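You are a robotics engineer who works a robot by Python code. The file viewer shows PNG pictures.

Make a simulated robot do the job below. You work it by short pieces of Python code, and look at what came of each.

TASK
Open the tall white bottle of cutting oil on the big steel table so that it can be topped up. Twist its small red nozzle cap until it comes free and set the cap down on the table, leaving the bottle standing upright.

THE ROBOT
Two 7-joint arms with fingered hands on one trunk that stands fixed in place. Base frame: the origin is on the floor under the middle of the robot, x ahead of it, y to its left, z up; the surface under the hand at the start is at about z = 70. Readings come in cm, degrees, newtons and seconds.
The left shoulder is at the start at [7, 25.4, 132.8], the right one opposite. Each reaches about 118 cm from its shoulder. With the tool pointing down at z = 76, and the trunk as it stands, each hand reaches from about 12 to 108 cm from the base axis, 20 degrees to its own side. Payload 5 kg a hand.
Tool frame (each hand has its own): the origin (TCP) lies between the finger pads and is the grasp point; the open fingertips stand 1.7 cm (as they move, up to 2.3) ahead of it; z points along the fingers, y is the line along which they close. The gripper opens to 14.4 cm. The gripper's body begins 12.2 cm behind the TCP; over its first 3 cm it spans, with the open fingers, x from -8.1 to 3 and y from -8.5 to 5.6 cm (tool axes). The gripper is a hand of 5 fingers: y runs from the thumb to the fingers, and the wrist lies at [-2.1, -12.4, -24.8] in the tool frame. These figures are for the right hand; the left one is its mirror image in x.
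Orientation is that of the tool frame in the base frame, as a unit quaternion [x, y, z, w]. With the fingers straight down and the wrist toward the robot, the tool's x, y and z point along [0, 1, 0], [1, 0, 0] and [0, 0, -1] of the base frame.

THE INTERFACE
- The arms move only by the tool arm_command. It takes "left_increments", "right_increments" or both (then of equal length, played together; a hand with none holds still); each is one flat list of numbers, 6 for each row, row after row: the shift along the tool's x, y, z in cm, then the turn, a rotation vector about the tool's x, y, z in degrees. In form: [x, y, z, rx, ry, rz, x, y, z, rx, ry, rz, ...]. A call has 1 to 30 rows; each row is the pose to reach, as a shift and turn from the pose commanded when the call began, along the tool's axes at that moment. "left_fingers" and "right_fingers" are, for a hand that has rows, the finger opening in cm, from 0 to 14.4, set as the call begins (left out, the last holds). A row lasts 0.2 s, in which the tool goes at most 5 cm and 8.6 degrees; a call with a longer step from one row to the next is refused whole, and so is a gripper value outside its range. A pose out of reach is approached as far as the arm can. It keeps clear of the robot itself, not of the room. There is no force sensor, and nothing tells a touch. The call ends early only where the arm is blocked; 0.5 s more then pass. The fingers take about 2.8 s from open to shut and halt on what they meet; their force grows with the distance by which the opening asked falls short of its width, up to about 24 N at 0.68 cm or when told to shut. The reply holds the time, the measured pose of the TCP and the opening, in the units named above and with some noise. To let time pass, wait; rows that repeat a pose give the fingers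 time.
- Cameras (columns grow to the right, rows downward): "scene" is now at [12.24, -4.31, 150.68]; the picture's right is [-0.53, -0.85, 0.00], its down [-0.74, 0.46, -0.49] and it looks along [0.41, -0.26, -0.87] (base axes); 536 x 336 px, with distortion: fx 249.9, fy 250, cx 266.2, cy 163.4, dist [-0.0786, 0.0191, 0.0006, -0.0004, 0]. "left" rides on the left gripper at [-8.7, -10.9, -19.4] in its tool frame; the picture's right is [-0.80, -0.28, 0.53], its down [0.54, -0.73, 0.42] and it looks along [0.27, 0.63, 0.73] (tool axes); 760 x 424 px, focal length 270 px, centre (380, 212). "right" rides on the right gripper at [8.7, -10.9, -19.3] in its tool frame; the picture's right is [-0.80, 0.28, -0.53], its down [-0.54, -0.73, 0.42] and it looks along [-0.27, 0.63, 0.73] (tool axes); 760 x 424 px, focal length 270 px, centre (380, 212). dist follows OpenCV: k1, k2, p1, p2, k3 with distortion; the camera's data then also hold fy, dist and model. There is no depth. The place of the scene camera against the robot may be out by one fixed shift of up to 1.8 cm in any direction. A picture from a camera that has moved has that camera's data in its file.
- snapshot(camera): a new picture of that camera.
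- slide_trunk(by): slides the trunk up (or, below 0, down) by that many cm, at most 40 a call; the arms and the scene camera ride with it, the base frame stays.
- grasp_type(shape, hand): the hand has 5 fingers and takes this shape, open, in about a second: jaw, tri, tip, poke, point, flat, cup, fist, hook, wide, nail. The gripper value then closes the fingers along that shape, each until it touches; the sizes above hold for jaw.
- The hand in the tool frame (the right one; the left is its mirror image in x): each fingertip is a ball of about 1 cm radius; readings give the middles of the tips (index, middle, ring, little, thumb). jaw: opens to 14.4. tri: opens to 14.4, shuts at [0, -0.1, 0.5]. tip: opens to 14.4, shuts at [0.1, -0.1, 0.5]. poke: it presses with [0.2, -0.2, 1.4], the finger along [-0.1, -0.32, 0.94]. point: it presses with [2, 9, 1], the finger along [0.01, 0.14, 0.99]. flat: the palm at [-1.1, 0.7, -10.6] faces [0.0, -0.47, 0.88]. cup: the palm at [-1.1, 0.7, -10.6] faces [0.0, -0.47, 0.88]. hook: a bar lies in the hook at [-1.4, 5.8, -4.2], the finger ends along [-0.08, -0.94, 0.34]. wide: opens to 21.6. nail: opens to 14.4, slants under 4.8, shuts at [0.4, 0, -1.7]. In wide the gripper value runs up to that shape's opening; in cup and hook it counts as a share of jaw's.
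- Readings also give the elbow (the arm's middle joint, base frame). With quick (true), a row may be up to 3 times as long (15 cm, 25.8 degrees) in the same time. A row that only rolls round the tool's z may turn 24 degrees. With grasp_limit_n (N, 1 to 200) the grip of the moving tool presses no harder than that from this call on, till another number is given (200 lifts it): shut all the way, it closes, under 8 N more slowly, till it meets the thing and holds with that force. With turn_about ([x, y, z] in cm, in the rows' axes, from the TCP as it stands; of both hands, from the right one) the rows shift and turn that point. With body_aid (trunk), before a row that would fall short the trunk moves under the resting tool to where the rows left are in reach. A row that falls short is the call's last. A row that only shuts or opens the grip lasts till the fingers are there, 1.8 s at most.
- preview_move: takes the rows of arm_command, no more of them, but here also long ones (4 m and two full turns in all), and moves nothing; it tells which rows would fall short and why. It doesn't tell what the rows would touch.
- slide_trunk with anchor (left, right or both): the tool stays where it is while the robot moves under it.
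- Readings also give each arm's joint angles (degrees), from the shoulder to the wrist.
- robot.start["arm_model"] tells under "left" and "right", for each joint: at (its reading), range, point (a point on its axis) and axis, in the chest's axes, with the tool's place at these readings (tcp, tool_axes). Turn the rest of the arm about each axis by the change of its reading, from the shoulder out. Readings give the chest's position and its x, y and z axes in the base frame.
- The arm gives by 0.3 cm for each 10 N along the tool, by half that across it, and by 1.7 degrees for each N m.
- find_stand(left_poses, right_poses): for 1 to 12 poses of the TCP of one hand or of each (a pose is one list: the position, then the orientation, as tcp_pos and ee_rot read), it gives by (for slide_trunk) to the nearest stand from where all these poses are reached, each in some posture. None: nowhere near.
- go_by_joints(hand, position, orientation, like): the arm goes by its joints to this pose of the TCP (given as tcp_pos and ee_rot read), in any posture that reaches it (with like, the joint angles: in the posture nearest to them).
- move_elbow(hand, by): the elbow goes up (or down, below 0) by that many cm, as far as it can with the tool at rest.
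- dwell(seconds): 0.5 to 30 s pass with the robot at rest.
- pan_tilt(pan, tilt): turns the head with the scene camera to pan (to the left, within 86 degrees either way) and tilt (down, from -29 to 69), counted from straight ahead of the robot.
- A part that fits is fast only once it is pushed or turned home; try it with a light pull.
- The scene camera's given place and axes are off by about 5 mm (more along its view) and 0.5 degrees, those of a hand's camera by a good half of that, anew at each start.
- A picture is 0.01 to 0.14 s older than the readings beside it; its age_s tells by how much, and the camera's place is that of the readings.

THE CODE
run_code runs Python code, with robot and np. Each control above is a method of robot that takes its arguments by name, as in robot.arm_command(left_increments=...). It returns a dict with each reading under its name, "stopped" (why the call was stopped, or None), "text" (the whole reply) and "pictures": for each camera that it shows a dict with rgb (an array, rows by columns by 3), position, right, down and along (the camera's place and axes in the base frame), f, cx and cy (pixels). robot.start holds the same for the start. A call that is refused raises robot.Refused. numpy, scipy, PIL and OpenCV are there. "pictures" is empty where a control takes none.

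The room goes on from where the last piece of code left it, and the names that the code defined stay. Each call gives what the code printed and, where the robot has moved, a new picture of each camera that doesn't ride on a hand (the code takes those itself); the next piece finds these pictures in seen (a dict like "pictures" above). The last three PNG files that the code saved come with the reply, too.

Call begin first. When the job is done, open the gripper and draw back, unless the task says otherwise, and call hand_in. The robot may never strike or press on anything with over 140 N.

Request:
begin()

```text
The code runs in /workdir/runs/start0.
time_s: 0.0
left_tcp_pos: [75.3, 22.7, 94.23]
left_ee_rot: [0.707, 0.707, -0.001, 0.0]
left_opening: 14.35
left_shape: jaw
left_fingertips: [[-0.94, 8.18, 0.51], [1.58, 8.18, 0.62], [3.89, 8.34, -0.03], [6.04, 7.95, -2.52], [-0.01, -8.3, 0.35]]
left_joint angles: [24.5, 8.4, -7.0, 110.9, 6.7, -97.2, 9.6]
left_elbow: [29.66, 31.71, 92.02]
right_tcp_pos: [69.75, -49.36, 102.96]
right_ee_rot: [0.707, 0.708, 0.0, -0.001]
right_opening: 14.39
right_shape: jaw
right_fingertips: [[0.96, 8.03, 0.54], [-1.54, 8.22, 0.59], [-3.93, 8.31, 0.0], [-6.02, 8.02, -2.55], [0.02, -8.29, 0.36]]
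right_joint angles: [29.0, 70.4, -23.4, 112.1, 58.2, -70.2, 30.4]
right_elbow: [18.09, -69.13, 119.56]
trunk travel left (down, up): [-42.5, 51.5]
chest position: [0.6, -0.23, 132.66]
chest axes: [[1.0, 0.0004, -0.0049], [-0.0004, 1.0, 0.0018], [0.0049, -0.0018, 1.0]]
head pan, tilt: [-31.8, 60.5]
at 0 s; pictures: scene
```

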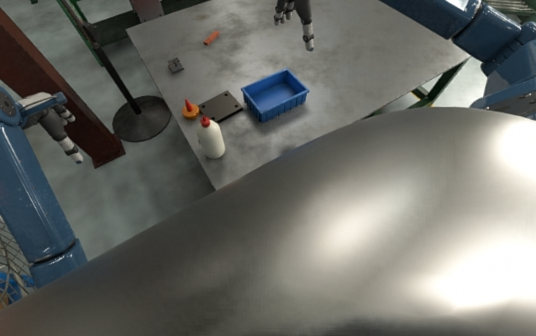

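```python
from PIL import Image
import cv2, json
print({k:v for k,v in robot.start.items() if k not in('pictures','text')})
def save(p,name,scale=1,crop=None):
    im=Image.fromarray(p['rgb'].astype(np.uint8))
    if crop: im=im.crop(crop)
    if scale!=1: im=im.resize((int(im.width*scale),int(im.height*scale)),Image.BICUBIC)
    im.save(name)
P={}
for c in ['scene','left','right']:
    r=robot.snapshot(camera=c)
    P[c]=r['pictures'][c]
    print(c,{k:v for k,v in P[c].items() if k!='rgb'})
save(P['scene'],'s.png',3);save(P['left'],'l.png',2);save(P['right'],'r.png',2)
```

```text
{'stopped': None, 'time_s': 0.0, 'left_tcp_pos': [75.3, 22.7, 94.23], 'left_ee_rot': [0.707, 0.707, -0.001, 0.0], 'left_opening': 14.35, 'left_shape': 'jaw', 'left_fingertips': [[-0.94, 8.18, 0.51], [1.58, 8.18, 0.62], [3.89, 8.34, -0.03], [6.04, 7.95, -2.52], [-0.01, -8.3, 0.35]], 'left_joint angles': [24.5, 8.4, -7.0, 110.9, 6.7, -97.2, 9.6], 'left_elbow': [29.66, 31.71, 92.02], 'right_tcp_pos': [69.75, -49.36, 102.96], 'right_ee_rot': [0.707, 0.708, 0.0, -0.001], 'right_opening': 14.39, 'right_shape': 'jaw', 'right_fingertips': [[0.96, 8.03, 0.54], [-1.54, 8.22, 0.59], [-3.93, 8.31, 0.0], [-6.02, 8.02, -2.55], [0.02, -8.29, 0.36]], 'right_joint angles': [29.0, 70.4, -23.4, 112.1, 58.2, -70.2, 30.4], 'right_elbow': [18.09, -69.13, 119.56], 'trunk travel left (down, up)': [-42.5, 51.5], 'chest position': [0.6, -0.23, 132.66], 'chest axes': [[1.0, 0.0004, -0.0049], [-0.0004, 1.0, 0.0018], [0.0049, -0.0018, 1.0]], 'head pan, tilt': [-31.8, 60.5], 'arm_model': {'left': {'at': [24.54, 8.45, -6.96, 110.92, 6.72, -97.18, 9.59], 'range': [[-66.0, 170.0], [-23.0, 147.0], [-147.0, 147.0], [2.0, 144.0], [-164.0, 164.0], [-115.0, 115.0], [-172.0, 172.0]], 'point': [[6.36, 17.41, 0.04], [6.36, 25.61, 0.03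], [12.19, 27.65, -12.58], [28.98, 31.99, -40.59], [41.17, 30.06, -33.43], [61.74, 25.27, -13.02], [65.09, 25.26, -17.38]], 'axis': [[0.0, -1.0, 0.0018], [0.9076, 0.0007, 0.4197], [-0.4152, -0.1453, 0.8981], [-0.0488, -0.9822, -0.1815], [-0.7003, 0.1632, -0.6949], [-0.1318, -0.9863, -0.0988], [-0.6086, 0.0018, 0.7935]], 'slides': [False, False, False, False, False, False, False], 'tcp': [74.38, 23.08, -37.73], 'tool_axes': [[-0.0004, 1.0, -0.0026], [1.0, 0.0005, 0.0085], [0.0085, -0.0026, -1.0]]}, 'right': {'at': [28.99, 70.41, -23.35, 112.06, 58.18, -70.16, 30.42], 'range': [[-66.0, 170.0], [-23.0, 147.0], [-147.0, 147.0], [2.0, 144.0], [-164.0, 164.0], [-115.0, 115.0], [-172.0, 172.0]], 'point': [[6.36, -16.93, 0.11], [6.36, -25.14, 0.12], [8.66, -38.37, -3.96], [17.48, -68.78, -13.06], [31.07, -65.08, -10.76], [56.03, -51.05, -4.21], [59.38, -51.06, -8.57]], 'axis': [[0.0, -1.0, 0.0018], [-0.8724, -0.0009, -0.4888], [0.1639, -0.9426, -0.2908], [-0.077, -0.3061, 0.9489], [0.8499, 0.4774, 0.2231], [0.4024, -0.8613, 0.3104], [0.6085, -0.0017, -0.7935]], 'slides': [False, False, False, False, False, False, False], 'tcp': [68.67, -48.98, -28.93], 'tool_axes': [[-0.0006, 1.0, -0.0026], [1.0, 0.0007, 0.0084], [0.0084, -0.0026, -1.0]]}}}
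scene {'position': array([ 12.24,  -4.31, 150.68]), 'right': array([-0.5271, -0.8498,  0.001 ]), 'down': array([-0.7423,  0.4599, -0.4874]), 'along': array([ 0.4137, -0.2577, -0.8732]), 'f': 249.9, 'cx': 266.2, 'cy': 163.4, 'fy': 250.0, 'dist': array([-0.0786,  0.0191,  0.0006, -0.0004,  0.    ]), 'model': 'radial', 'age_s': 0.045}
left {'position': array([ 64.38,  13.98, 113.68]), 'right': array([-0.286 , -0.7948, -0.5352]), 'down': array([-0.7252,  0.5446, -0.4213]), 'along': array([ 0.6264,  0.2676, -0.7322]), 'f': 270.5, 'cx': 380.0, 'cy': 212.0, 'age_s': 0.049}
right {'position': array([ 58.71, -40.7 , 122.47]), 'right': array([ 0.2862, -0.7962,  0.5331]), 'down': array([-0.7259, -0.5433, -0.4217]), 'along': array([ 0.6254, -0.2664, -0.7335]), 'f': 270.5, 'cx': 380.0, 'cy': 212.0, 'age_s': 0.043}
at 0 s; pictures: s.png, l.png, r.png
```

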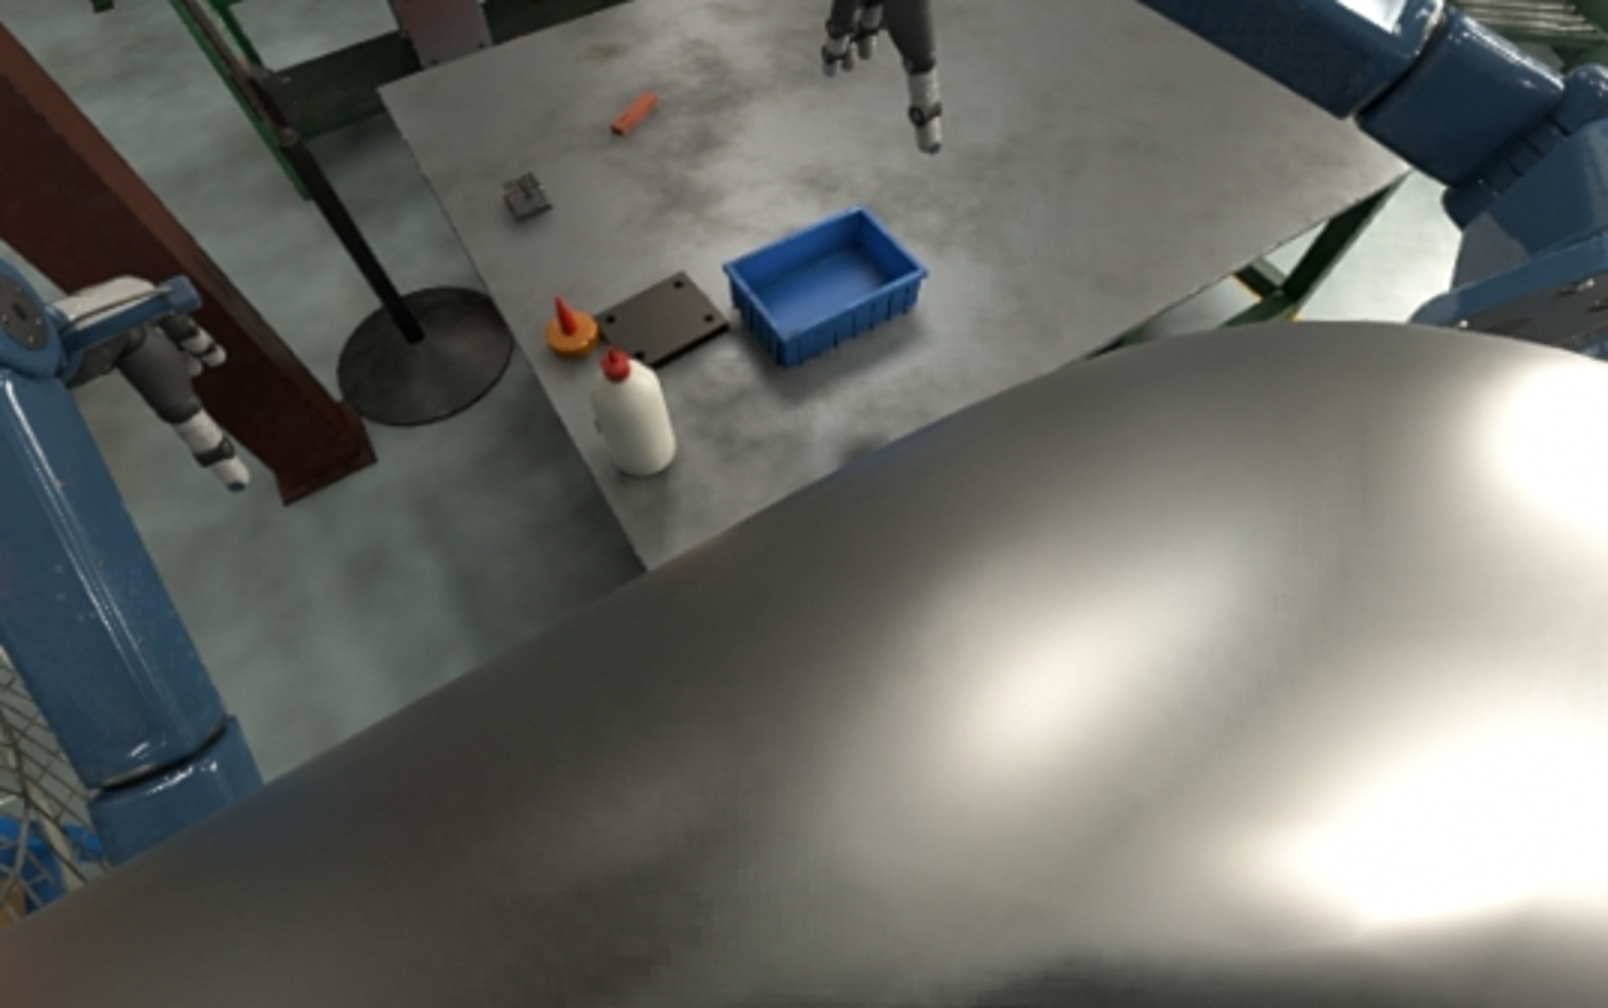

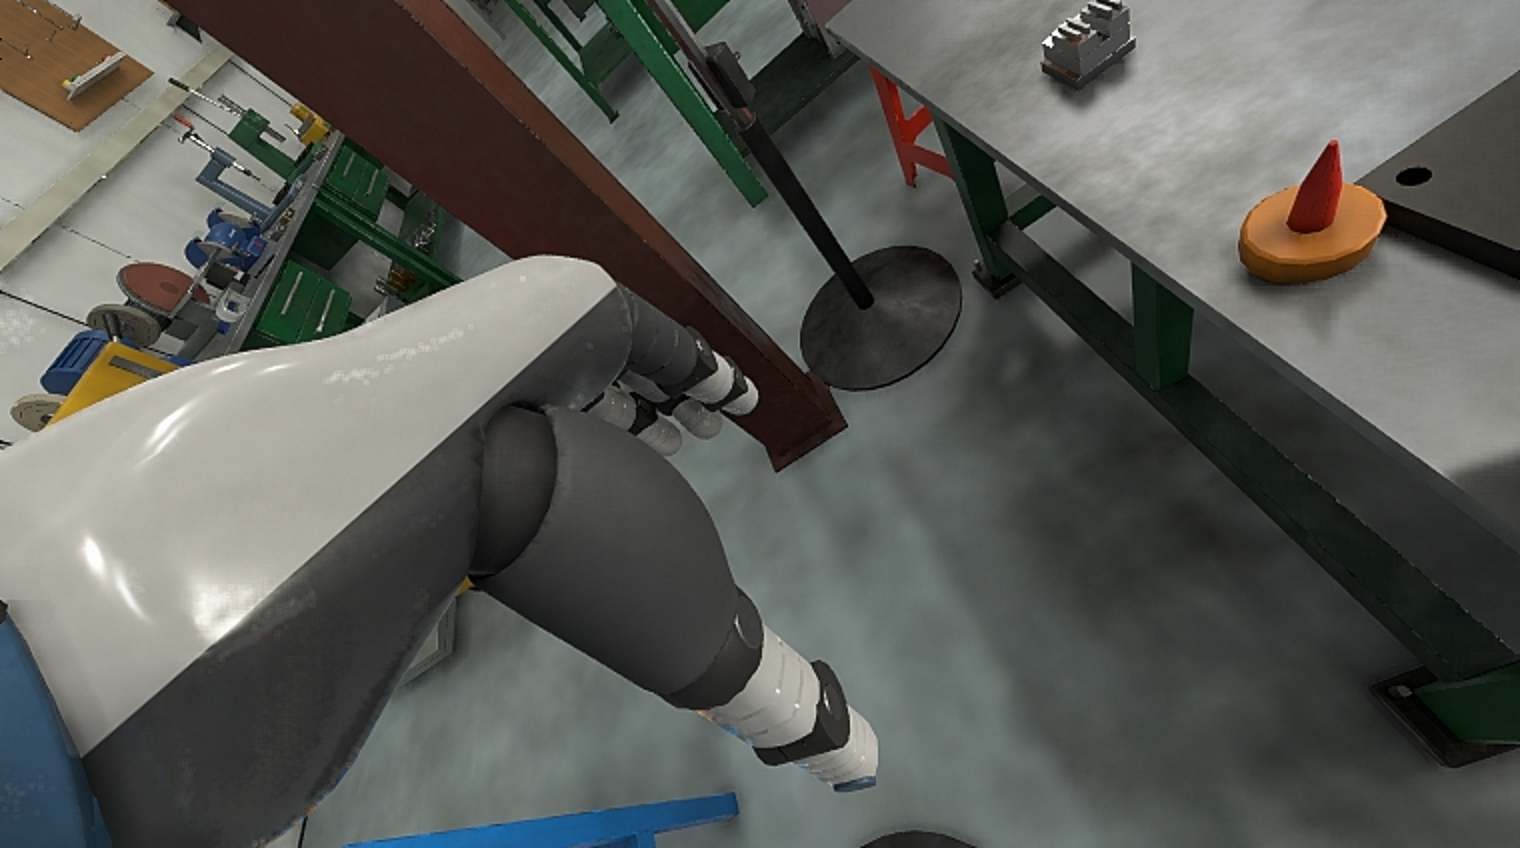

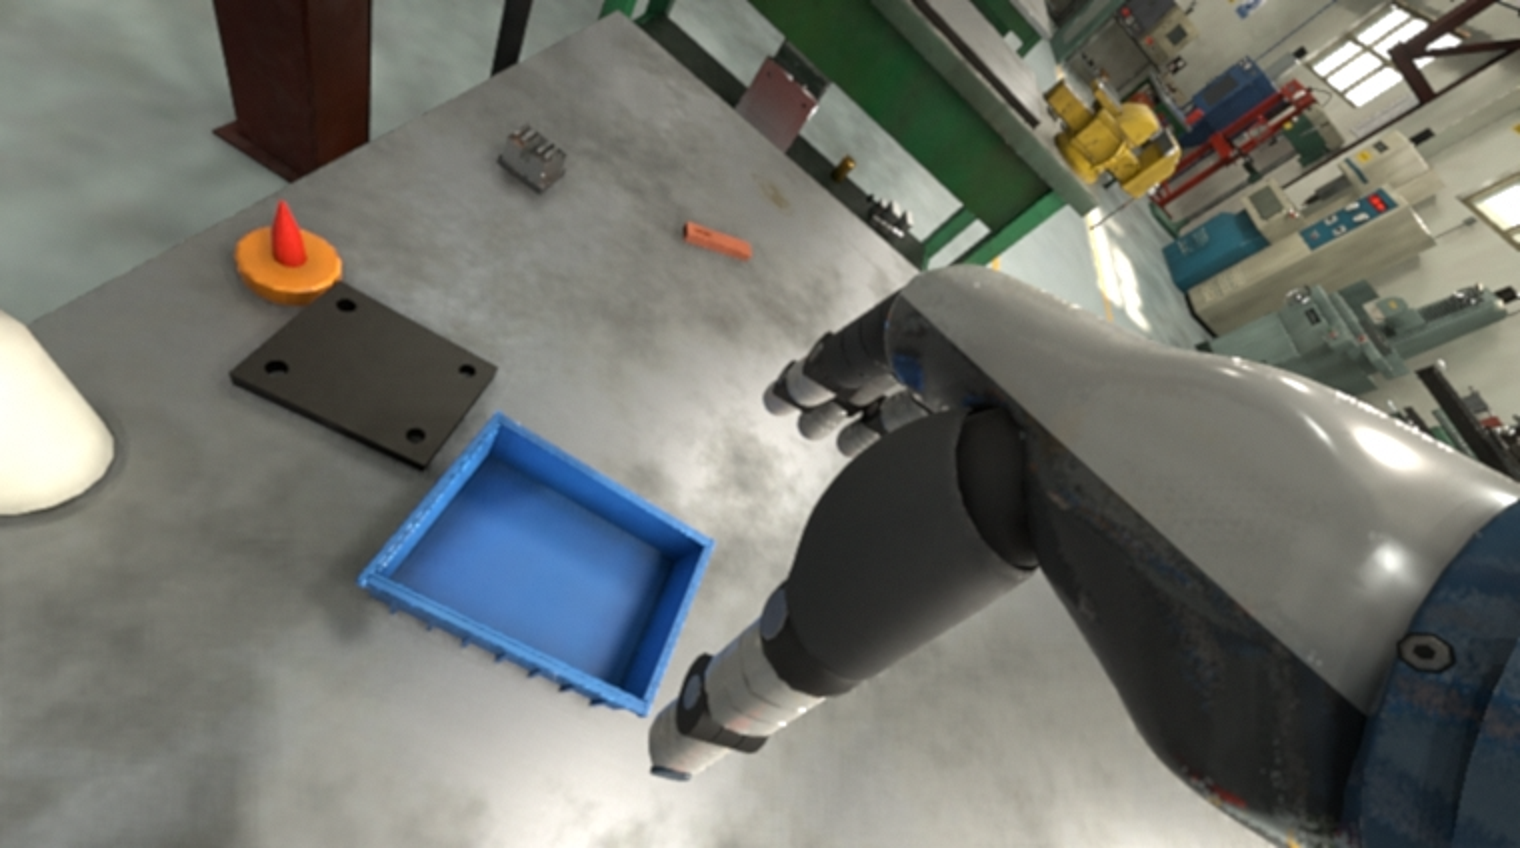

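```python
from scipy.spatial.transform import Rotation as Rot
np.set_printoptions(precision=2,suppress=True)
def ray(p,u,v):
    if 'dist' in p:
        K=np.array([[p['f'],0,p['cx']],[0,p.get('fy',p['f']),p['cy']],[0,0,1]])
        x,y=cv2.undistortPoints(np.array([[[u,v]]],float),K,np.array(p['dist']))[0,0]
    else: x,y=(u-p['cx'])/p['f'],(v-p['cy'])/p['f']
    d=np.array(p['along'])+x*np.array(p['right'])+y*np.array(p['down'])
    return np.array(p['position'],float),d/np.linalg.norm(d)
def onz(p,u,v,z):
    o,d=ray(p,u,v); return o+d*(z-o[2])/d[2]
def tri(obs):
    A=np.zeros((3,3));b=np.zeros(3);rs=[]
    for p,u,v in obs:
        o,d=ray(p,u,v);M=np.eye(3)-np.outer(d,d);A+=M;b+=M@o;rs.append((o,M))
    x=np.linalg.solve(A,b)
    return x,[round(float(np.linalg.norm(M@(x-o))),2) for o,M in rs]
def proj(p,X):
    X=np.atleast_2d(X)-np.array(p['position'])
    c=np.stack([X@p['right'],X@p['down'],X@p['along']],1)
    if 'dist' in p:
        K=np.array([[p['f'],0,p['cx']],[0,p.get('fy',p['f']),p['cy']],[0,0,1]])
        return cv2.projectPoints(c,np.zeros(3),np.zeros(3),K,np.array(p['dist']))[0][:,0]
    return np.stack([p['cx']+p['f']*c[:,0]/c[:,2],p['cy']+p['f']*c[:,1]/c[:,2]],1)
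print('cone tip',tri([(P['scene'],560/3,297/3),(P['left'],1334/2,141/2),(P['right'],283/2,201/2)]))
print('hole',tri([(P['scene'],610/3,322/3),(P['left'],1414/2,177/2),(P['right'],346/2,304/2)]))
print('corner',tri([(P['scene'],379/3,89/3),(P['left'],826/2,25/2),(P['right'],618/2,11/2)]))
print('bottle base',onz(P['scene'],645/3,447/3,70))
print('near corner',onz(P['scene'],648/3,570/3,70), onz(P['scene'],1410/3,172/3,70))
r=robot.pan_tilt(pan=-5,tilt=45)
p=robot.snapshot(camera='scene')['pictures']['scene'];P['s2']=p
print({k:v for k,v in p.items() if k!='rgb'})
save(p,'s.png',3)
```

```text
cone tip (array([ 86.58, -13.64,  79.53]), [0.6, 0.33, 0.37])
hole (array([ 85.6 , -18.9 ,  72.56]), [0.39, 0.2, 0.26])
corner (array([164.25,  -6.62,  70.22]), [0.16, 0.29, 0.4])
bottle base [ 66.17 -14.77  70.  ]
near corner [50.66 -7.56 70.  ] [  48.33 -152.99   70.  ]
{'position': array([ 15.35,  -1.13, 153.04]), 'right': array([-0.09, -1.  , -0.  ]), 'down': array([-0.71,  0.06, -0.7 ]), 'along': array([ 0.7 , -0.06, -0.71]), 'f': 249.9, 'cx': 266.2, 'cy': 163.4, 'fy': 250.0, 'dist': array([-0.08,  0.02,  0.  , -0.  ,  0.  ]), 'model': 'radial', 'age_s': 0.019}
at 1 s; pictures: scene, s.png
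```

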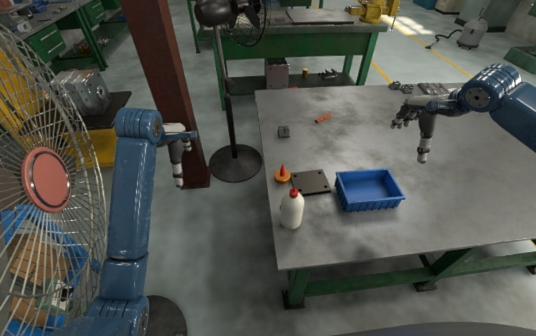

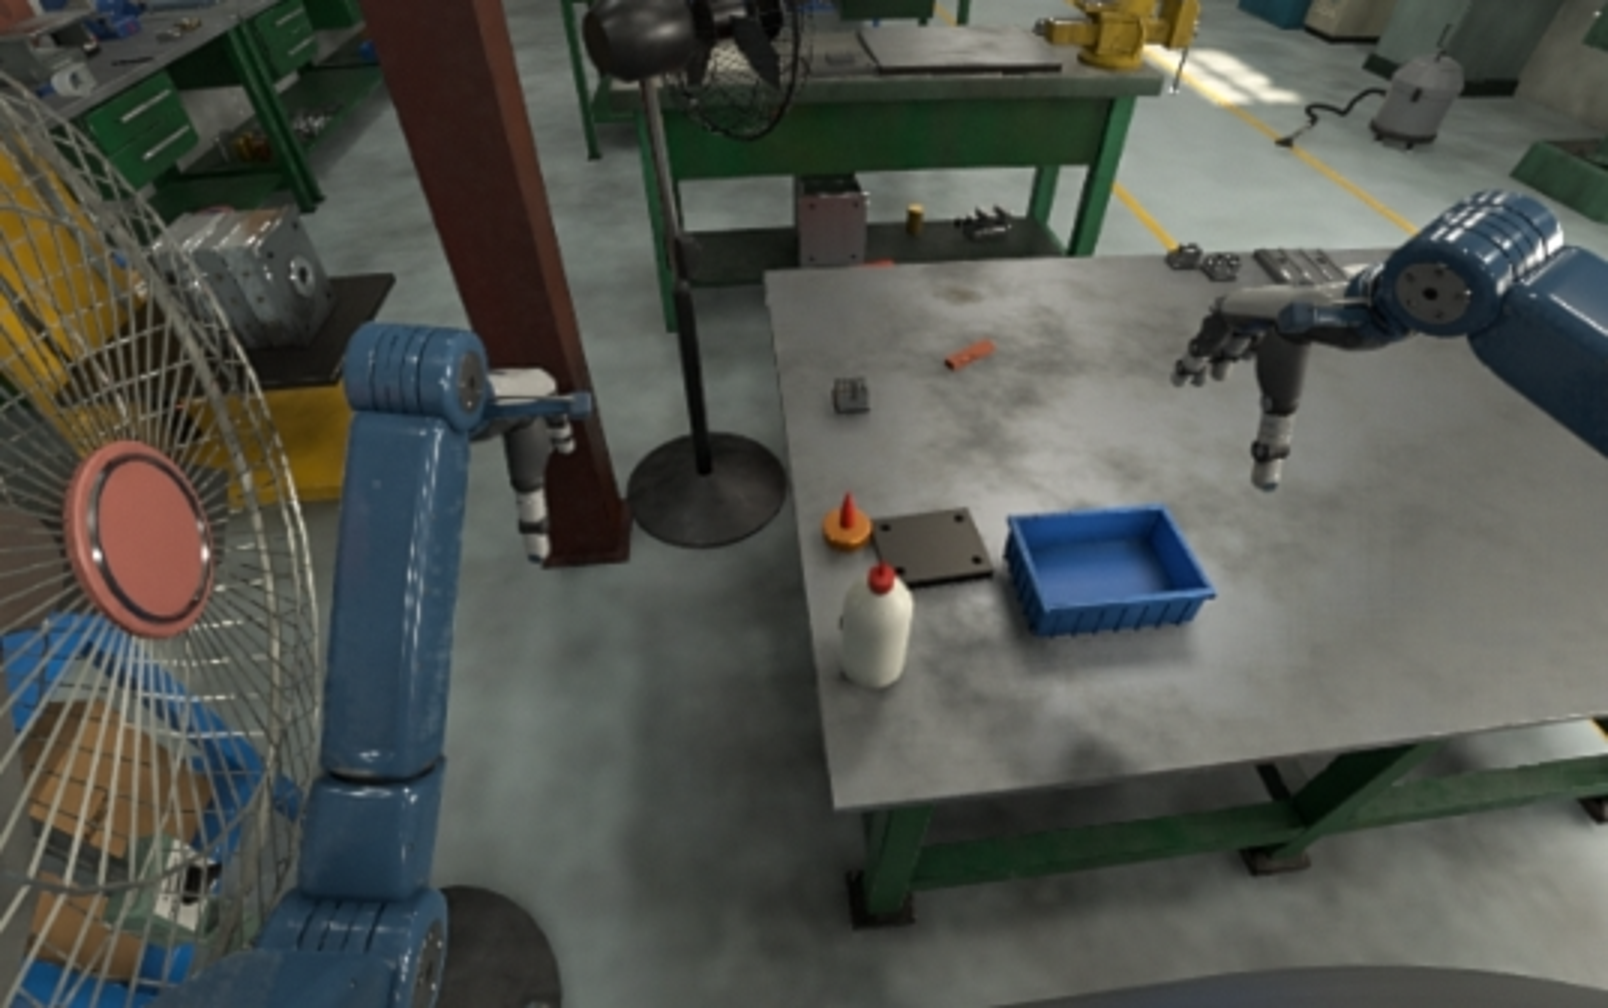

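```python
r=robot.pan_tilt(pan=50,tilt=40)
p=robot.snapshot(camera='scene')['pictures']['scene'];P['s3']=p
save(p,'s3.png',3)
r=robot.pan_tilt(pan=-55,tilt=35)
p=robot.snapshot(camera='scene')['pictures']['scene'];P['s4']=p
save(p,'s4.png',2)
r=robot.pan_tilt(pan=-5,tilt=45)
save(P['s2'],'s.png',10,(260,150,340,240))
```

```text
at 7 s; pictures: scene, s3.png, s4.png, s.png
```

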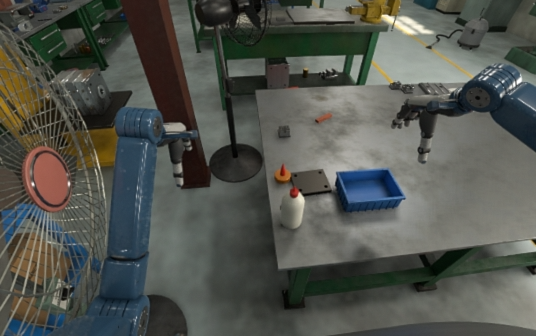

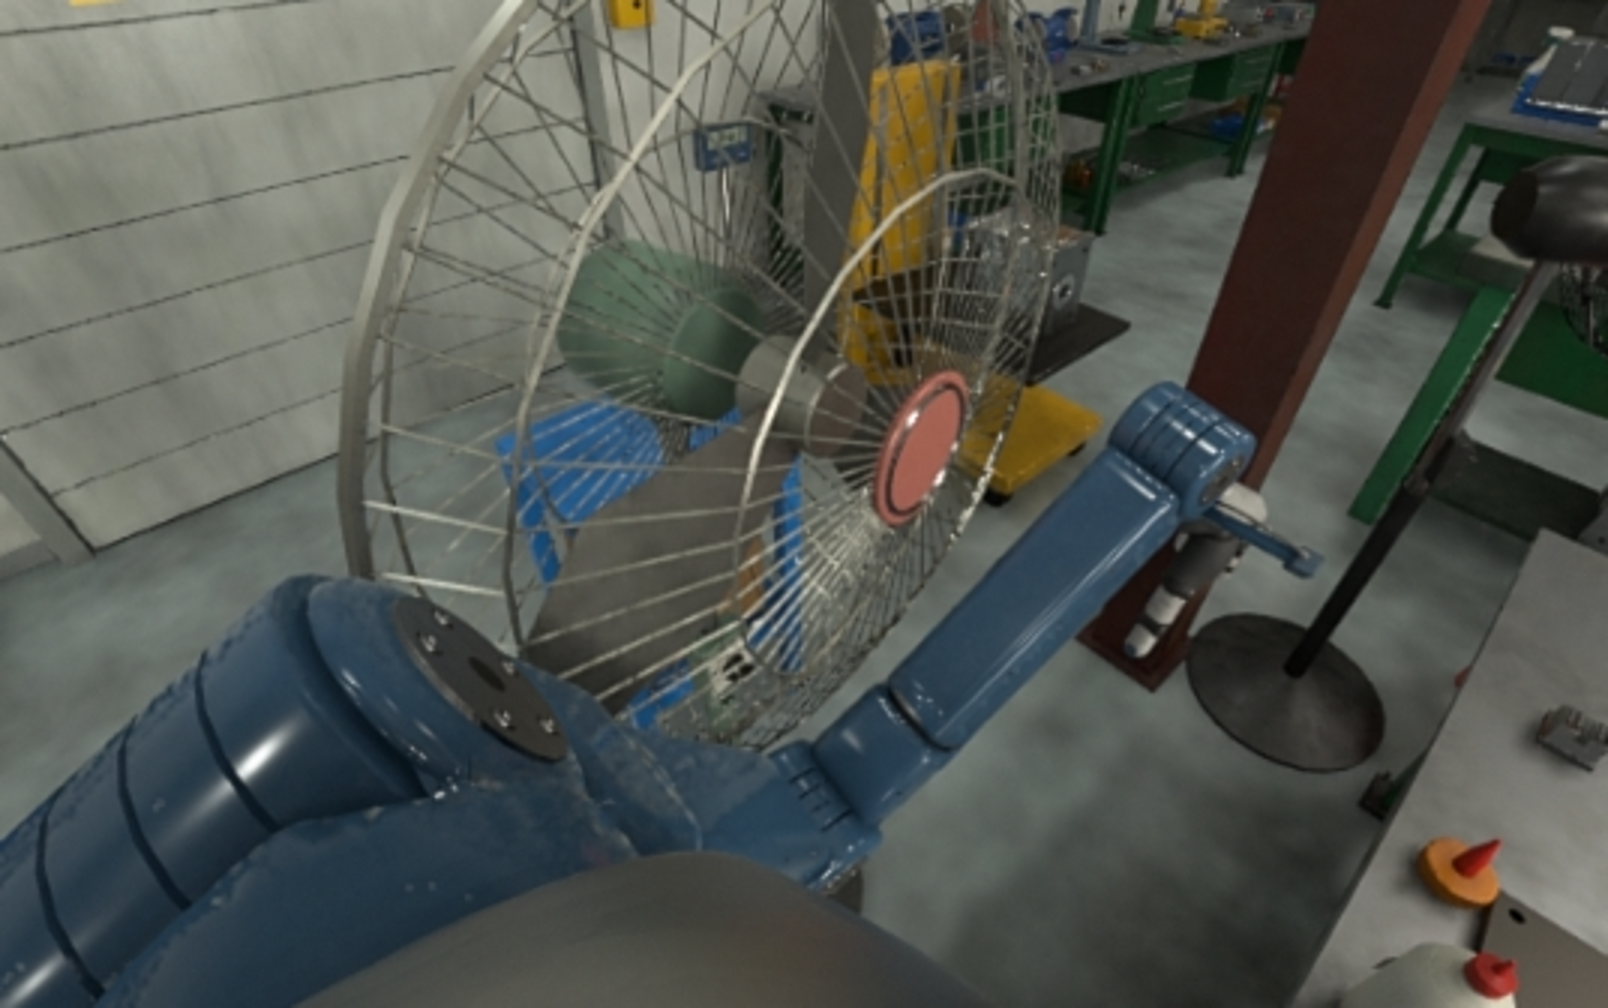

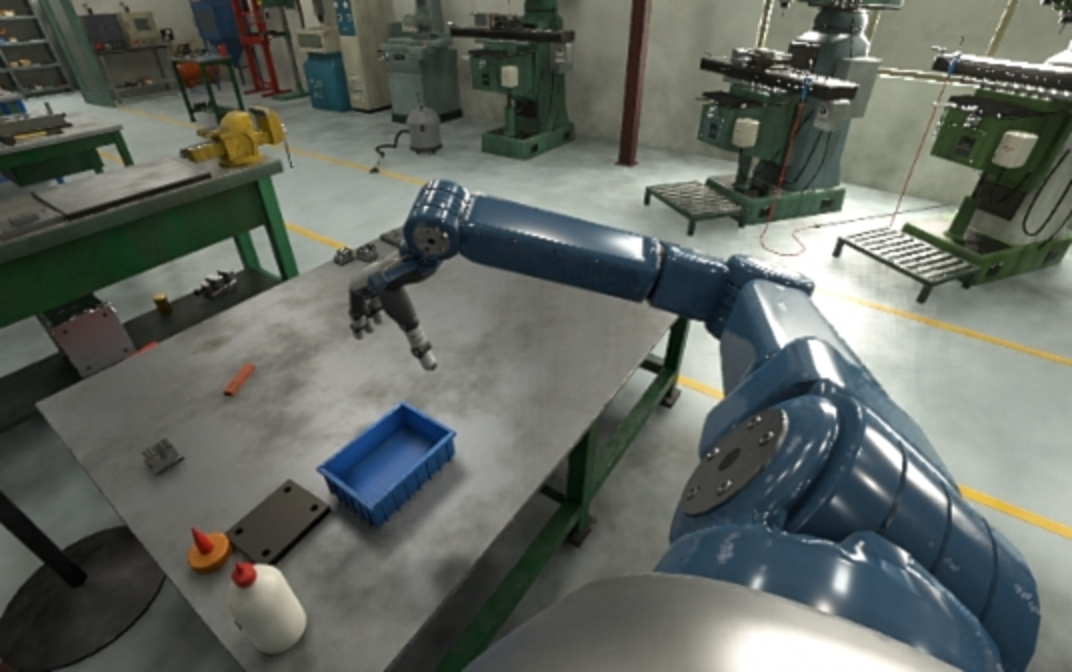

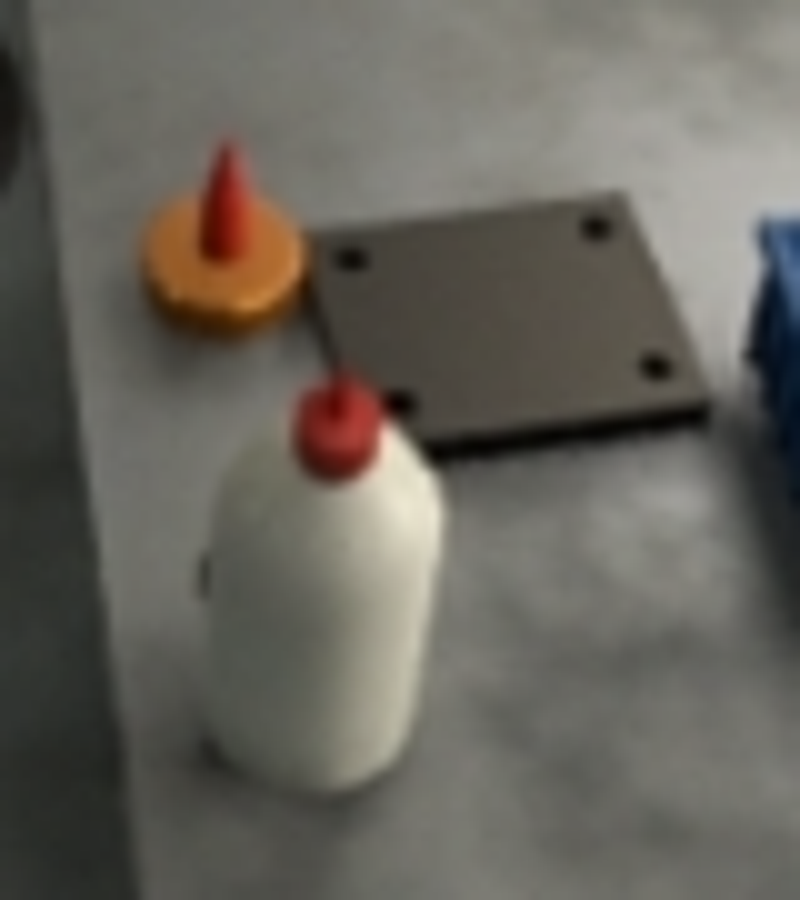

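```python
for k in ['s2','s3','s4']: print(k,P[k]['position'])
print('hub',tri([(P['s2'],139/3,540/3),(P['s3'],922/3,448/3)]))
print('cap',tri([(P['s2'],260+33.8,150+43),(P['s3'],1490/3,975/3),(P['s4'],243/2,574/2),(P['scene'],616/3,366/3)]))
for k,(u,v) in {'s2':(260+33.8,150+43),'scene':(616/3,366/3),'s4':(243/2,574/2)}.items():
    print(k,[onz(P[k],u,v,z) for z in (88,90,92)])
print('base near',onz(P['s2'],260+31.5,150+79.3,70),'left',onz(P['s2'],260+20.5,150+71,70),'right',onz(P['s2'],260+41.7,150+71,70))
print('right cam bottle edge',onz(P['right'],114/2,445/2,70),onz(P['right'],10/2,514/2,70),onz(P['right'],80/2,497/2,70))
for nm,uv in dict(tc=(835,808),tfar=(765,272),b1=(1008,517),b2=(1165,507),b3=(1214,595),b4=(1040,608)).items():
    print(nm,onz(P['s2'],uv[0]/3,uv[1]/3,70 if nm[0]=='t' else 77))
```

```text
s2 [ 15.35  -1.13 153.04]
s3 [ 12.25   7.5  153.92]
s4 [ 11.82  -8.92 154.8 ]
hub (array([ 44.65,  33.43, 123.04]), [0.2, 0.2])
cap (array([ 64.18, -14.15,  89.17]), [0.17, 0.57, 0.44, 0.13])
s2 [array([ 65.07, -14.56,  88.  ]), array([ 63.54, -14.15,  90.  ]), array([ 62.01, -13.73,  92.  ])]
scene [array([ 65.  , -14.28,  88.  ]), array([ 63.31, -13.96,  90.  ]), array([ 61.63, -13.65,  92.  ])]
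s4 [array([ 64.55, -14.18,  88.  ]), array([ 62.97, -14.03,  90.  ]), array([ 61.39, -13.87,  92.  ])]
base near [ 62.02 -14.63  70.  ] left [ 65.94 -11.    70.  ] right [ 65.18 -19.08  70.  ]
right cam bottle edge [ 68.38 -15.6   70.  ] [ 62.38 -15.29  70.  ] [ 64.74 -16.95  70.  ]
tc [47.54 -7.94 70.  ]
tfar [165.56  -6.9   70.  ]
b1 [ 82.54 -36.15  77.  ]
b2 [ 82.35 -59.27  77.  ]
b3 [ 66.78 -59.03  77.  ]
b4 [ 67.1  -35.81  77.  ]
at 7 s; pictures: none, as the robot has not moved
```

```python
from scipy.spatial.transform import Slerp
AM=robot.start['arm_model']
last=dict(robot.start)
CMD={'left':[np.array([75.3,22.7,94.23]),Rot.from_quat([0.7071,0.7071,0,0])],'right':[np.array([69.75,-49.36,102.96]),Rot.from_quat([0.7071,0.7071,0,0])]}
def fk(h,q,chest=None):
    m=AM[h];R=np.eye(3);t=np.zeros(3);pts=[]
    cp=np.array(last['chest position'] if chest is None else chest);ca=np.array(last['chest axes']).T
    for i in range(7):
        p=np.array(m['point'][i]);a=np.array(m['axis'][i]);a/=np.linalg.norm(a)
        pts.append(cp+ca@(R@p+t))
        Ri=Rot.from_rotvec(a*np.radians(q[i]-m['at'][i])).as_matrix()
        t=t+R@(p-Ri@p);R=R@Ri
    return cp+ca@(R@np.array(m['tcp'])+t), ca@R@np.array(m['tool_axes']).T, np.array(pts)
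def show(r,hs=('left','right')):
    global last
    last=r
    print('t',r['time_s'],'stopped',r['stopped'],'chest',r.get('chest position'))
    for h in hs:
        p=np.array(r[h+'_tcp_pos']);R=Rot.from_quat(r[h+'_ee_rot'])
        print(' ',h,p,'err',p-CMD[h][0],'rot err',np.degrees((R*CMD[h][1].inv()).as_rotvec()),'open',r[h+'_opening'],'elbow',r[h+'_elbow'],'q',r[h+'_joint angles'])
def rows_for(h,poses):
    p0,R0=CMD[h];out=[]
    for p,R in poses:
        out+=list(R0.inv().apply(np.array(p)-p0))+list(np.degrees((R0.inv()*R).as_rotvec()))
    return [float(x) for x in out]
def interp(p0,R0,p1,R1,dl=2.5,da=6):
    n=int(max(1,np.ceil(np.linalg.norm(np.array(p1)-p0)/dl),np.ceil(np.degrees((R0.inv()*R1).magnitude())/da)))
    rv=(R0.inv()*R1).as_rotvec()
    return [(p0+(np.array(p1)-p0)*k/n,R0*Rot.from_rotvec(rv*k/n)) for k in range(1,n+1)]
def play(h,poses,fingers=None,quiet=False,**kw):
    global last
    for i in range(0,len(poses),30):
        ch=poses[i:i+30]
        a={h+'_increments':rows_for(h,ch)}
        if fingers is not None: a[h+'_fingers']=fingers
        r=robot.arm_command(**a,**kw)
        CMD[h]=[np.array(ch[-1][0],float),ch[-1][1]]
        last=r
        if r['stopped']:
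            print(r['text']);break
    if not quiet: show(r,(h,))
    return r
def move(h,p=None,R=None,dl=2.5,da=6,fingers=None,**kw):
    p0,R0=CMD[h]
    return play(h,interp(p0,R0,p0 if p is None else np.array(p,float),R0 if R is None else R,dl,da),fingers,**kw)
def snap(c,name=None):
    p=robot.snapshot(camera=c)['pictures'][c]
    if name:P[name]=p
    return p
RD=Rot.from_quat([0.7071,0.7071,0,0])
def Rz(a): return Rot.from_euler('z',a,degrees=True)
RS=Rot.from_euler('x',-90,degrees=True)*RD
print(RS.as_matrix())
print(fk('left',last['left_joint angles']))
ps=interp(*CMD['left'],np.array([66,6,84]),Rz(15)*RS,5,8)
r=robot.preview_move(left_increments=rows_for('left',ps));print(r['text']);print(r.keys())
```

```text
[[ 0.  1.  0.]
 [ 0.  0. -1.]
 [-1.  0. -0.]]
(array([74.75, 22.87, 94.53]), array([[-0.,  1.,  0.],
       [ 1.,  0., -0.],
       [-0.,  0., -1.]]), array([[  6.95,  17.18, 132.7 ],
       [  6.95,  25.38, 132.7 ],
       [ 12.71,  27.44, 120.06],
       [ 29.34,  31.8 ,  91.96],
       [ 41.57,  29.86,  99.05],
       [ 62.26,  25.03, 119.33],
       [ 65.59,  25.02, 114.95]]))
every row is in reach
left fingertips at the last pose, as now bent (base frame): [[73.8, 7.7, 85.1], [74.0, 7.7, 82.6], [73.9, 8.3, 80.3], [72.9, 10.7, 78.1], [58.0, 3.7, 84.2]]
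dict_keys(['stopped', 'text', 'every row is in reach', 'left fingertips at the last pose, as now bent (base frame)', 'pictures'])
at 7 s; pictures: scene
```

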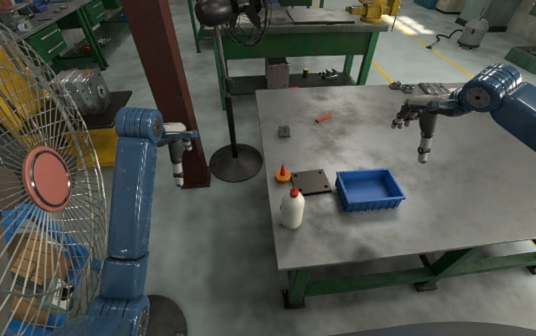

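```python
r=move('left',[73,16,91],Rot.from_euler('x',-10,degrees=True)*RD,dl=1.5,da=4)
```

```text
time_s: 7.7
left_tcp_pos: [74.75, 21.56, 93.56]
left_ee_rot: [0.707, 0.707, -0.006, 0.007]
left_opening: 14.35
left_shape: jaw
left_fingertips: [[-0.94, 8.18, 0.51], [1.58, 8.18, 0.62], [3.89, 8.34, -0.03], [6.04, 7.95, -2.52], [-0.01, -8.3, 0.35]]
left_joint angles: [24.0, 10.6, -9.5, 111.5, 8.9, -96.0, 13.5]
left_elbow: [29.01, 33.38, 91.8]
right_tcp_pos: [69.75, -49.32, 102.95]
right_ee_rot: [0.707, 0.708, 0.0, -0.001]
right_opening: 14.39
right_shape: jaw
right_fingertips: [[0.96, 8.03, 0.54], [-1.54, 8.22, 0.59], [-3.93, 8.31, 0.0], [-6.02, 8.02, -2.55], [0.02, -8.29, 0.36]]
right_joint angles: [29.2, 70.2, -23.4, 112.0, 58.2, -70.3, 30.3]
right_elbow: [18.14, -68.92, 119.24]
left joints allow a turn about the tool's z of: [210.0, -70.0]
trunk travel left (down, up): [-42.5, 51.5]
chest position: [0.56, -0.28, 132.67]
chest axes: [[1.0, 0.0002, -0.0045], [-0.0002, 1.0, 0.0022], [0.0045, -0.0022, 1.0]]
head pan, tilt: [-4.9, 45.1]
stopped in row 3 (left hand): the arm was blocked; the commanded pose is now the measured one
t 7.7 stopped stopped in row 3 (left hand): the arm was blocked; the commanded pose is now the measured one chest [0.56, -0.28, 132.67]
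  left [74.75 21.56 93.56] err [1.75 5.56 2.56] rot err [ 8.95 -0.08  0.01] open 14.35 elbow [29.01, 33.38, 91.8] q [24.0, 10.6, -9.5, 111.5, 8.9, -96.0, 13.5]
at 8 s; pictures: scene
```

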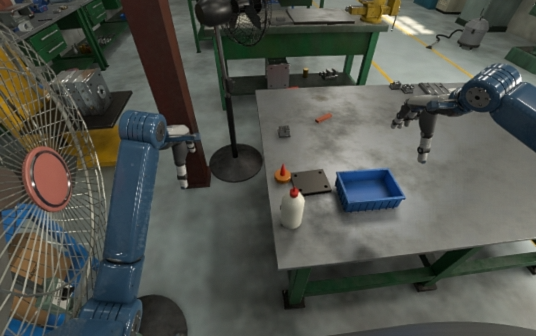

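```python
def sync(h): CMD[h]=[np.array(last[h+'_tcp_pos']),Rot.from_quat(last[h+'_ee_rot'])]
sync('left')
_play=play
def play(h,poses,fingers=None,quiet=False,**kw):
    r=_play(h,poses,fingers,quiet,**kw)
    if r['stopped']: sync(h)
    return r
r=robot.pan_tilt(pan=50,tilt=40)
p=snap('scene','s3b')
print(p['position'],p['along'],P['s3']['position'],P['s3']['along'])
a=P['s3']['rgb'].astype(float);b=p['rgb'].astype(float)
Image.fromarray(np.clip(128+(b-a),0,255).astype(np.uint8)).resize((1608,1008)).save('d.png')
r=robot.pan_tilt(pan=40,tilt=60)
p=snap('scene','s5');save(p,'s.png',3)
```

```text
[ 12.22   7.45 153.96] [ 0.49  0.59 -0.64] [ 12.25   7.5  153.92] [ 0.49  0.59 -0.65]
at 11 s; pictures: scene, d.png, s.png
```

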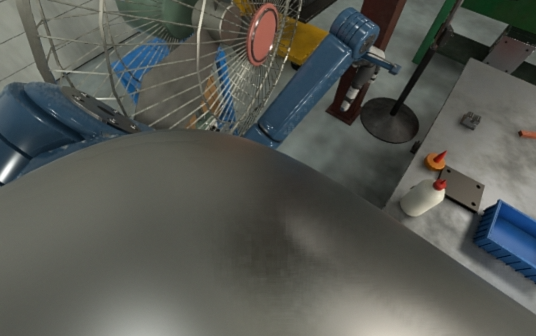

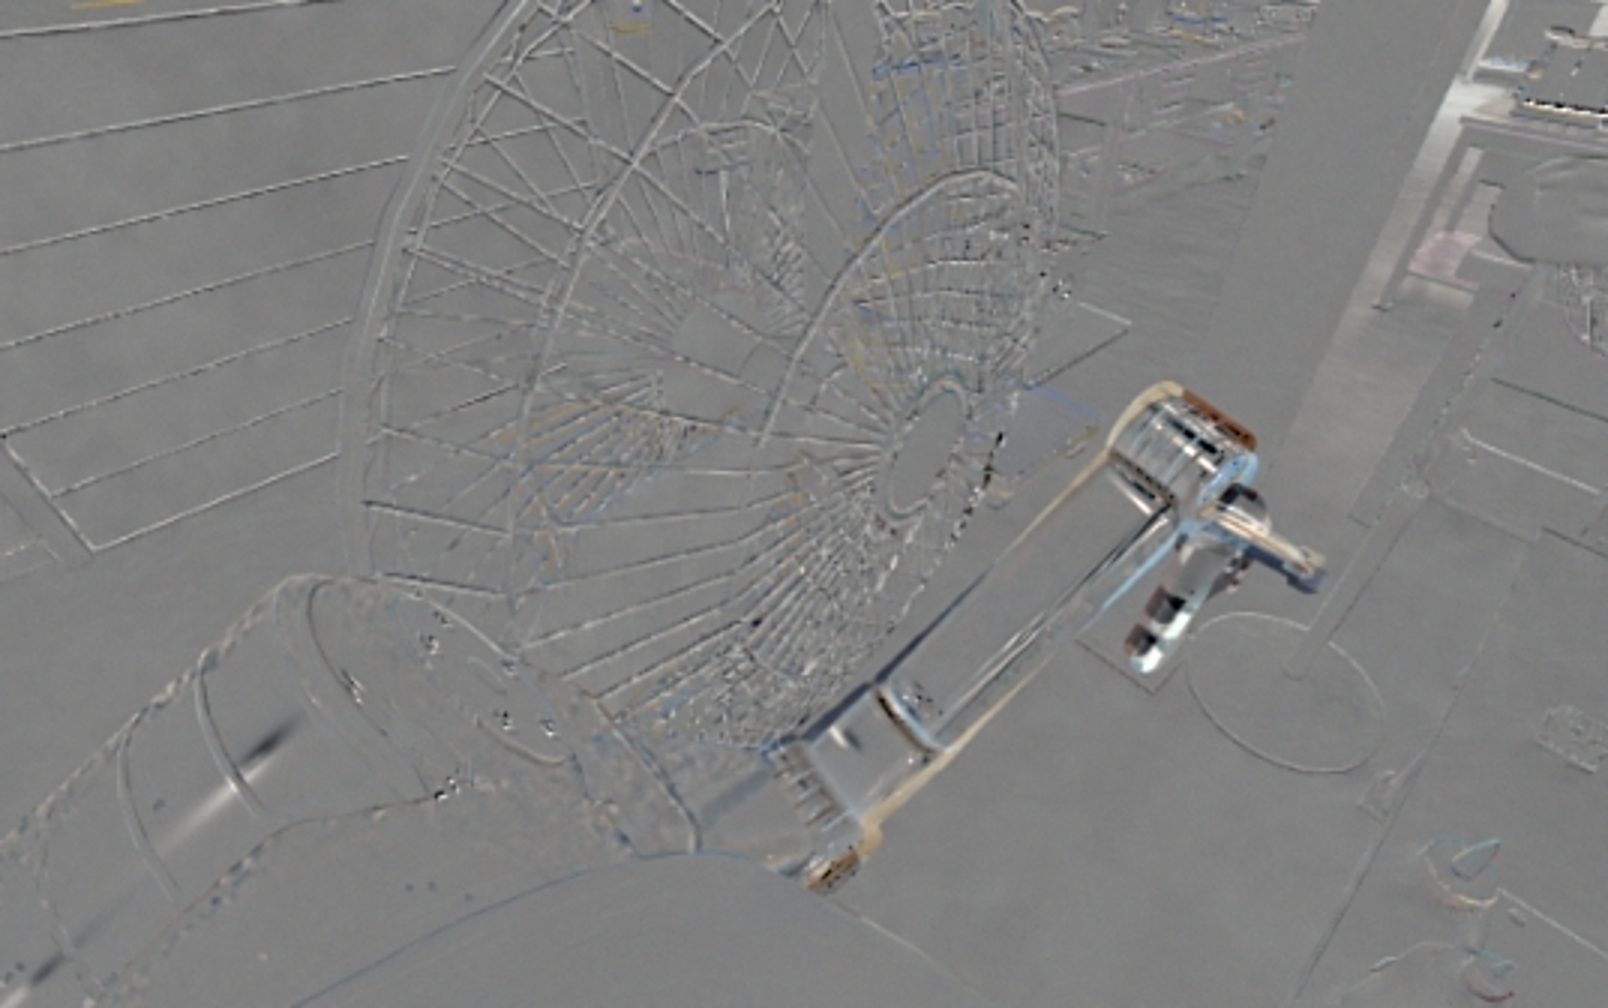

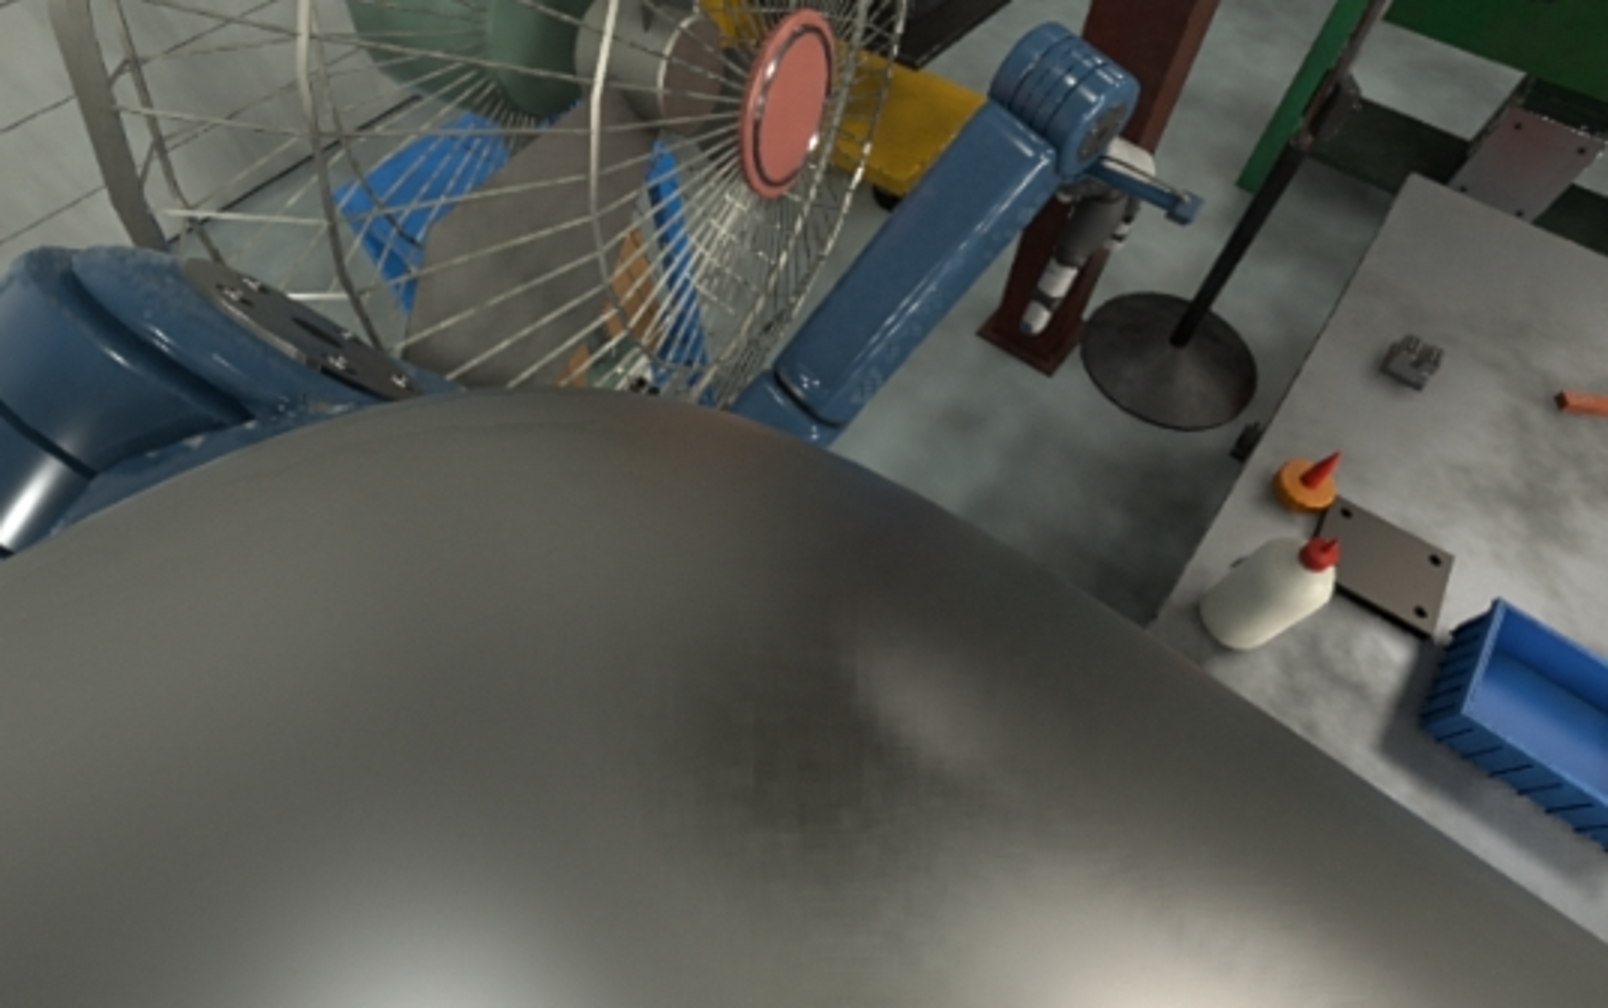

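```python
from scipy.optimize import least_squares
def ik(h,p,R,elbow_y=None,q0=None,chest=None,elbow_z=None):
    q0=np.array(last[h+'_joint angles'] if q0 is None else q0,float)
    rg=np.array(AM[h]['range'])
    def f(q):
        t,M,pts=fk(h,q,chest)
        e=[*(t-p),*(np.degrees((Rot.from_matrix(M)*R.inv()).as_rotvec())*0.5)]
        if elbow_y is not None: e.append(0.1*(pts[3][1]-elbow_y))
        if elbow_z is not None: e.append(0.1*(pts[3][2]-elbow_z))
        return np.r_[e,0.001*(q-q0)]
    s=least_squares(f,np.clip(q0,rg[:,0]+1.1,rg[:,1]-1.1),bounds=(rg[:,0]+1,rg[:,1]-1))
    return s.x,np.linalg.norm(s.fun[:6])
def path(h,qa,qb,n=6):
    for s in np.linspace(0,1,n+1):
        t,M,pts=fk(h,np.array(qa)*(1-s)+np.array(qb)*s)
        print('   ',round(s,2),'tcp',t,'elbow',pts[3],'mid',(pts[3]+pts[5])/2,'wrist',pts[5])
q=last['left_joint angles']
W=[([72,14,90],Rot.from_euler('x',-10,degrees=True)*RD,25),([68,7,86],Rz(10)*Rot.from_euler('x',-45,degrees=True)*RD,25),([64,2,82],Rz(15)*RS,27)]
QS=[]
for p_,R_,ey in W:
    q2,e=ik('left',np.array(p_),R_,ey,q);print(q2,e);path('left',q,q2,4);q=q2;QS.append(q2)
```

```text
[ 17.58   0.05  -6.36 112.26   5.85 -91.7   12.27] 2.297823434901955e-05
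    0.0 tcp [74.37 21.71 94.15] elbow [28.85 33.39 92.03] mid [ 45.28  28.87 105.41] wrist [ 61.71  24.34 118.8 ]
    0.25 tcp [73.85 19.69 93.02] elbow [27.82 31.31 91.14] mid [ 44.53  27.31 104.36] wrist [ 61.23  23.32 117.57]
    0.5 tcp [73.28 17.73 91.96] elbow [26.74 29.21 90.37] mid [ 43.73  25.77 103.37] wrist [ 60.72  22.33 116.38]
    0.75 tcp [72.66 15.84 90.95] elbow [25.59 27.11 89.71] mid [ 42.88  24.23 102.46] wrist [ 60.16  21.36 115.21]
    1.0 tcp [72. 14. 90.] elbow [24.39 25.   89.18] mid [ 41.98  22.71 101.63] wrist [ 59.57  20.41 114.08]
[  2.12  -0.28  -2.04 114.11  27.4  -67.48  28.73] 0.00010057530493778995
    0.0 tcp [72. 14. 90.] elbow [24.39 25.   89.18] mid [ 41.98  22.71 101.63] wrist [ 59.57  20.41 114.08]
    0.25 tcp [71.23 11.73 88.25] elbow [21.43 25.   88.1 ] mid [39.76 23.11 99.5 ] wrist [ 58.09  21.21 110.89]
    0.5 tcp [70.25  9.73 87.02] elbow [18.39 25.   87.22] mid [37.4  23.51 97.52] wrist [ 56.41  22.01 107.82]
    0.75 tcp [69.16  8.11 86.29] elbow [15.3  25.   86.55] mid [34.91 23.91 95.71] wrist [ 54.53  22.81 104.86]
    1.0 tcp [68.  7. 86.] elbow [12.17 25.   86.09] mid [32.31 24.3  94.07] wrist [ 52.45  23.61 102.04]
[ -9.24   2.42  -5.55  95.95  97.   -32.4   -6.49] 0.0006788940958703115
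    0.0 tcp [68.  7. 86.] elbow [12.17 25.   86.09] mid [32.31 24.3  94.07] wrist [ 52.45  23.61 102.04]
    0.25 tcp [65.93  2.08 85.27] elbow [ 9.85 25.49 85.89] mid [30.84 24.39 91.2 ] wrist [51.82 23.29 96.51]
    0.5 tcp [64.44 -0.36 85.14] elbow [ 7.53 25.99 85.81] mid [29.   24.51 88.36] wrist [50.46 23.03 90.91]
    0.75 tcp [63.88 -0.27 84.44] elbow [ 5.2  26.49 85.84] mid [26.79 24.67 85.59] wrist [48.38 22.85 85.33]
    1.0 tcp [64.  2. 82.] elbow [ 2.87 26.98 86.  ] mid [24.22 24.87 82.94] wrist [45.57 22.76 79.87]
at 11 s; pictures: none, as the robot has not moved
```

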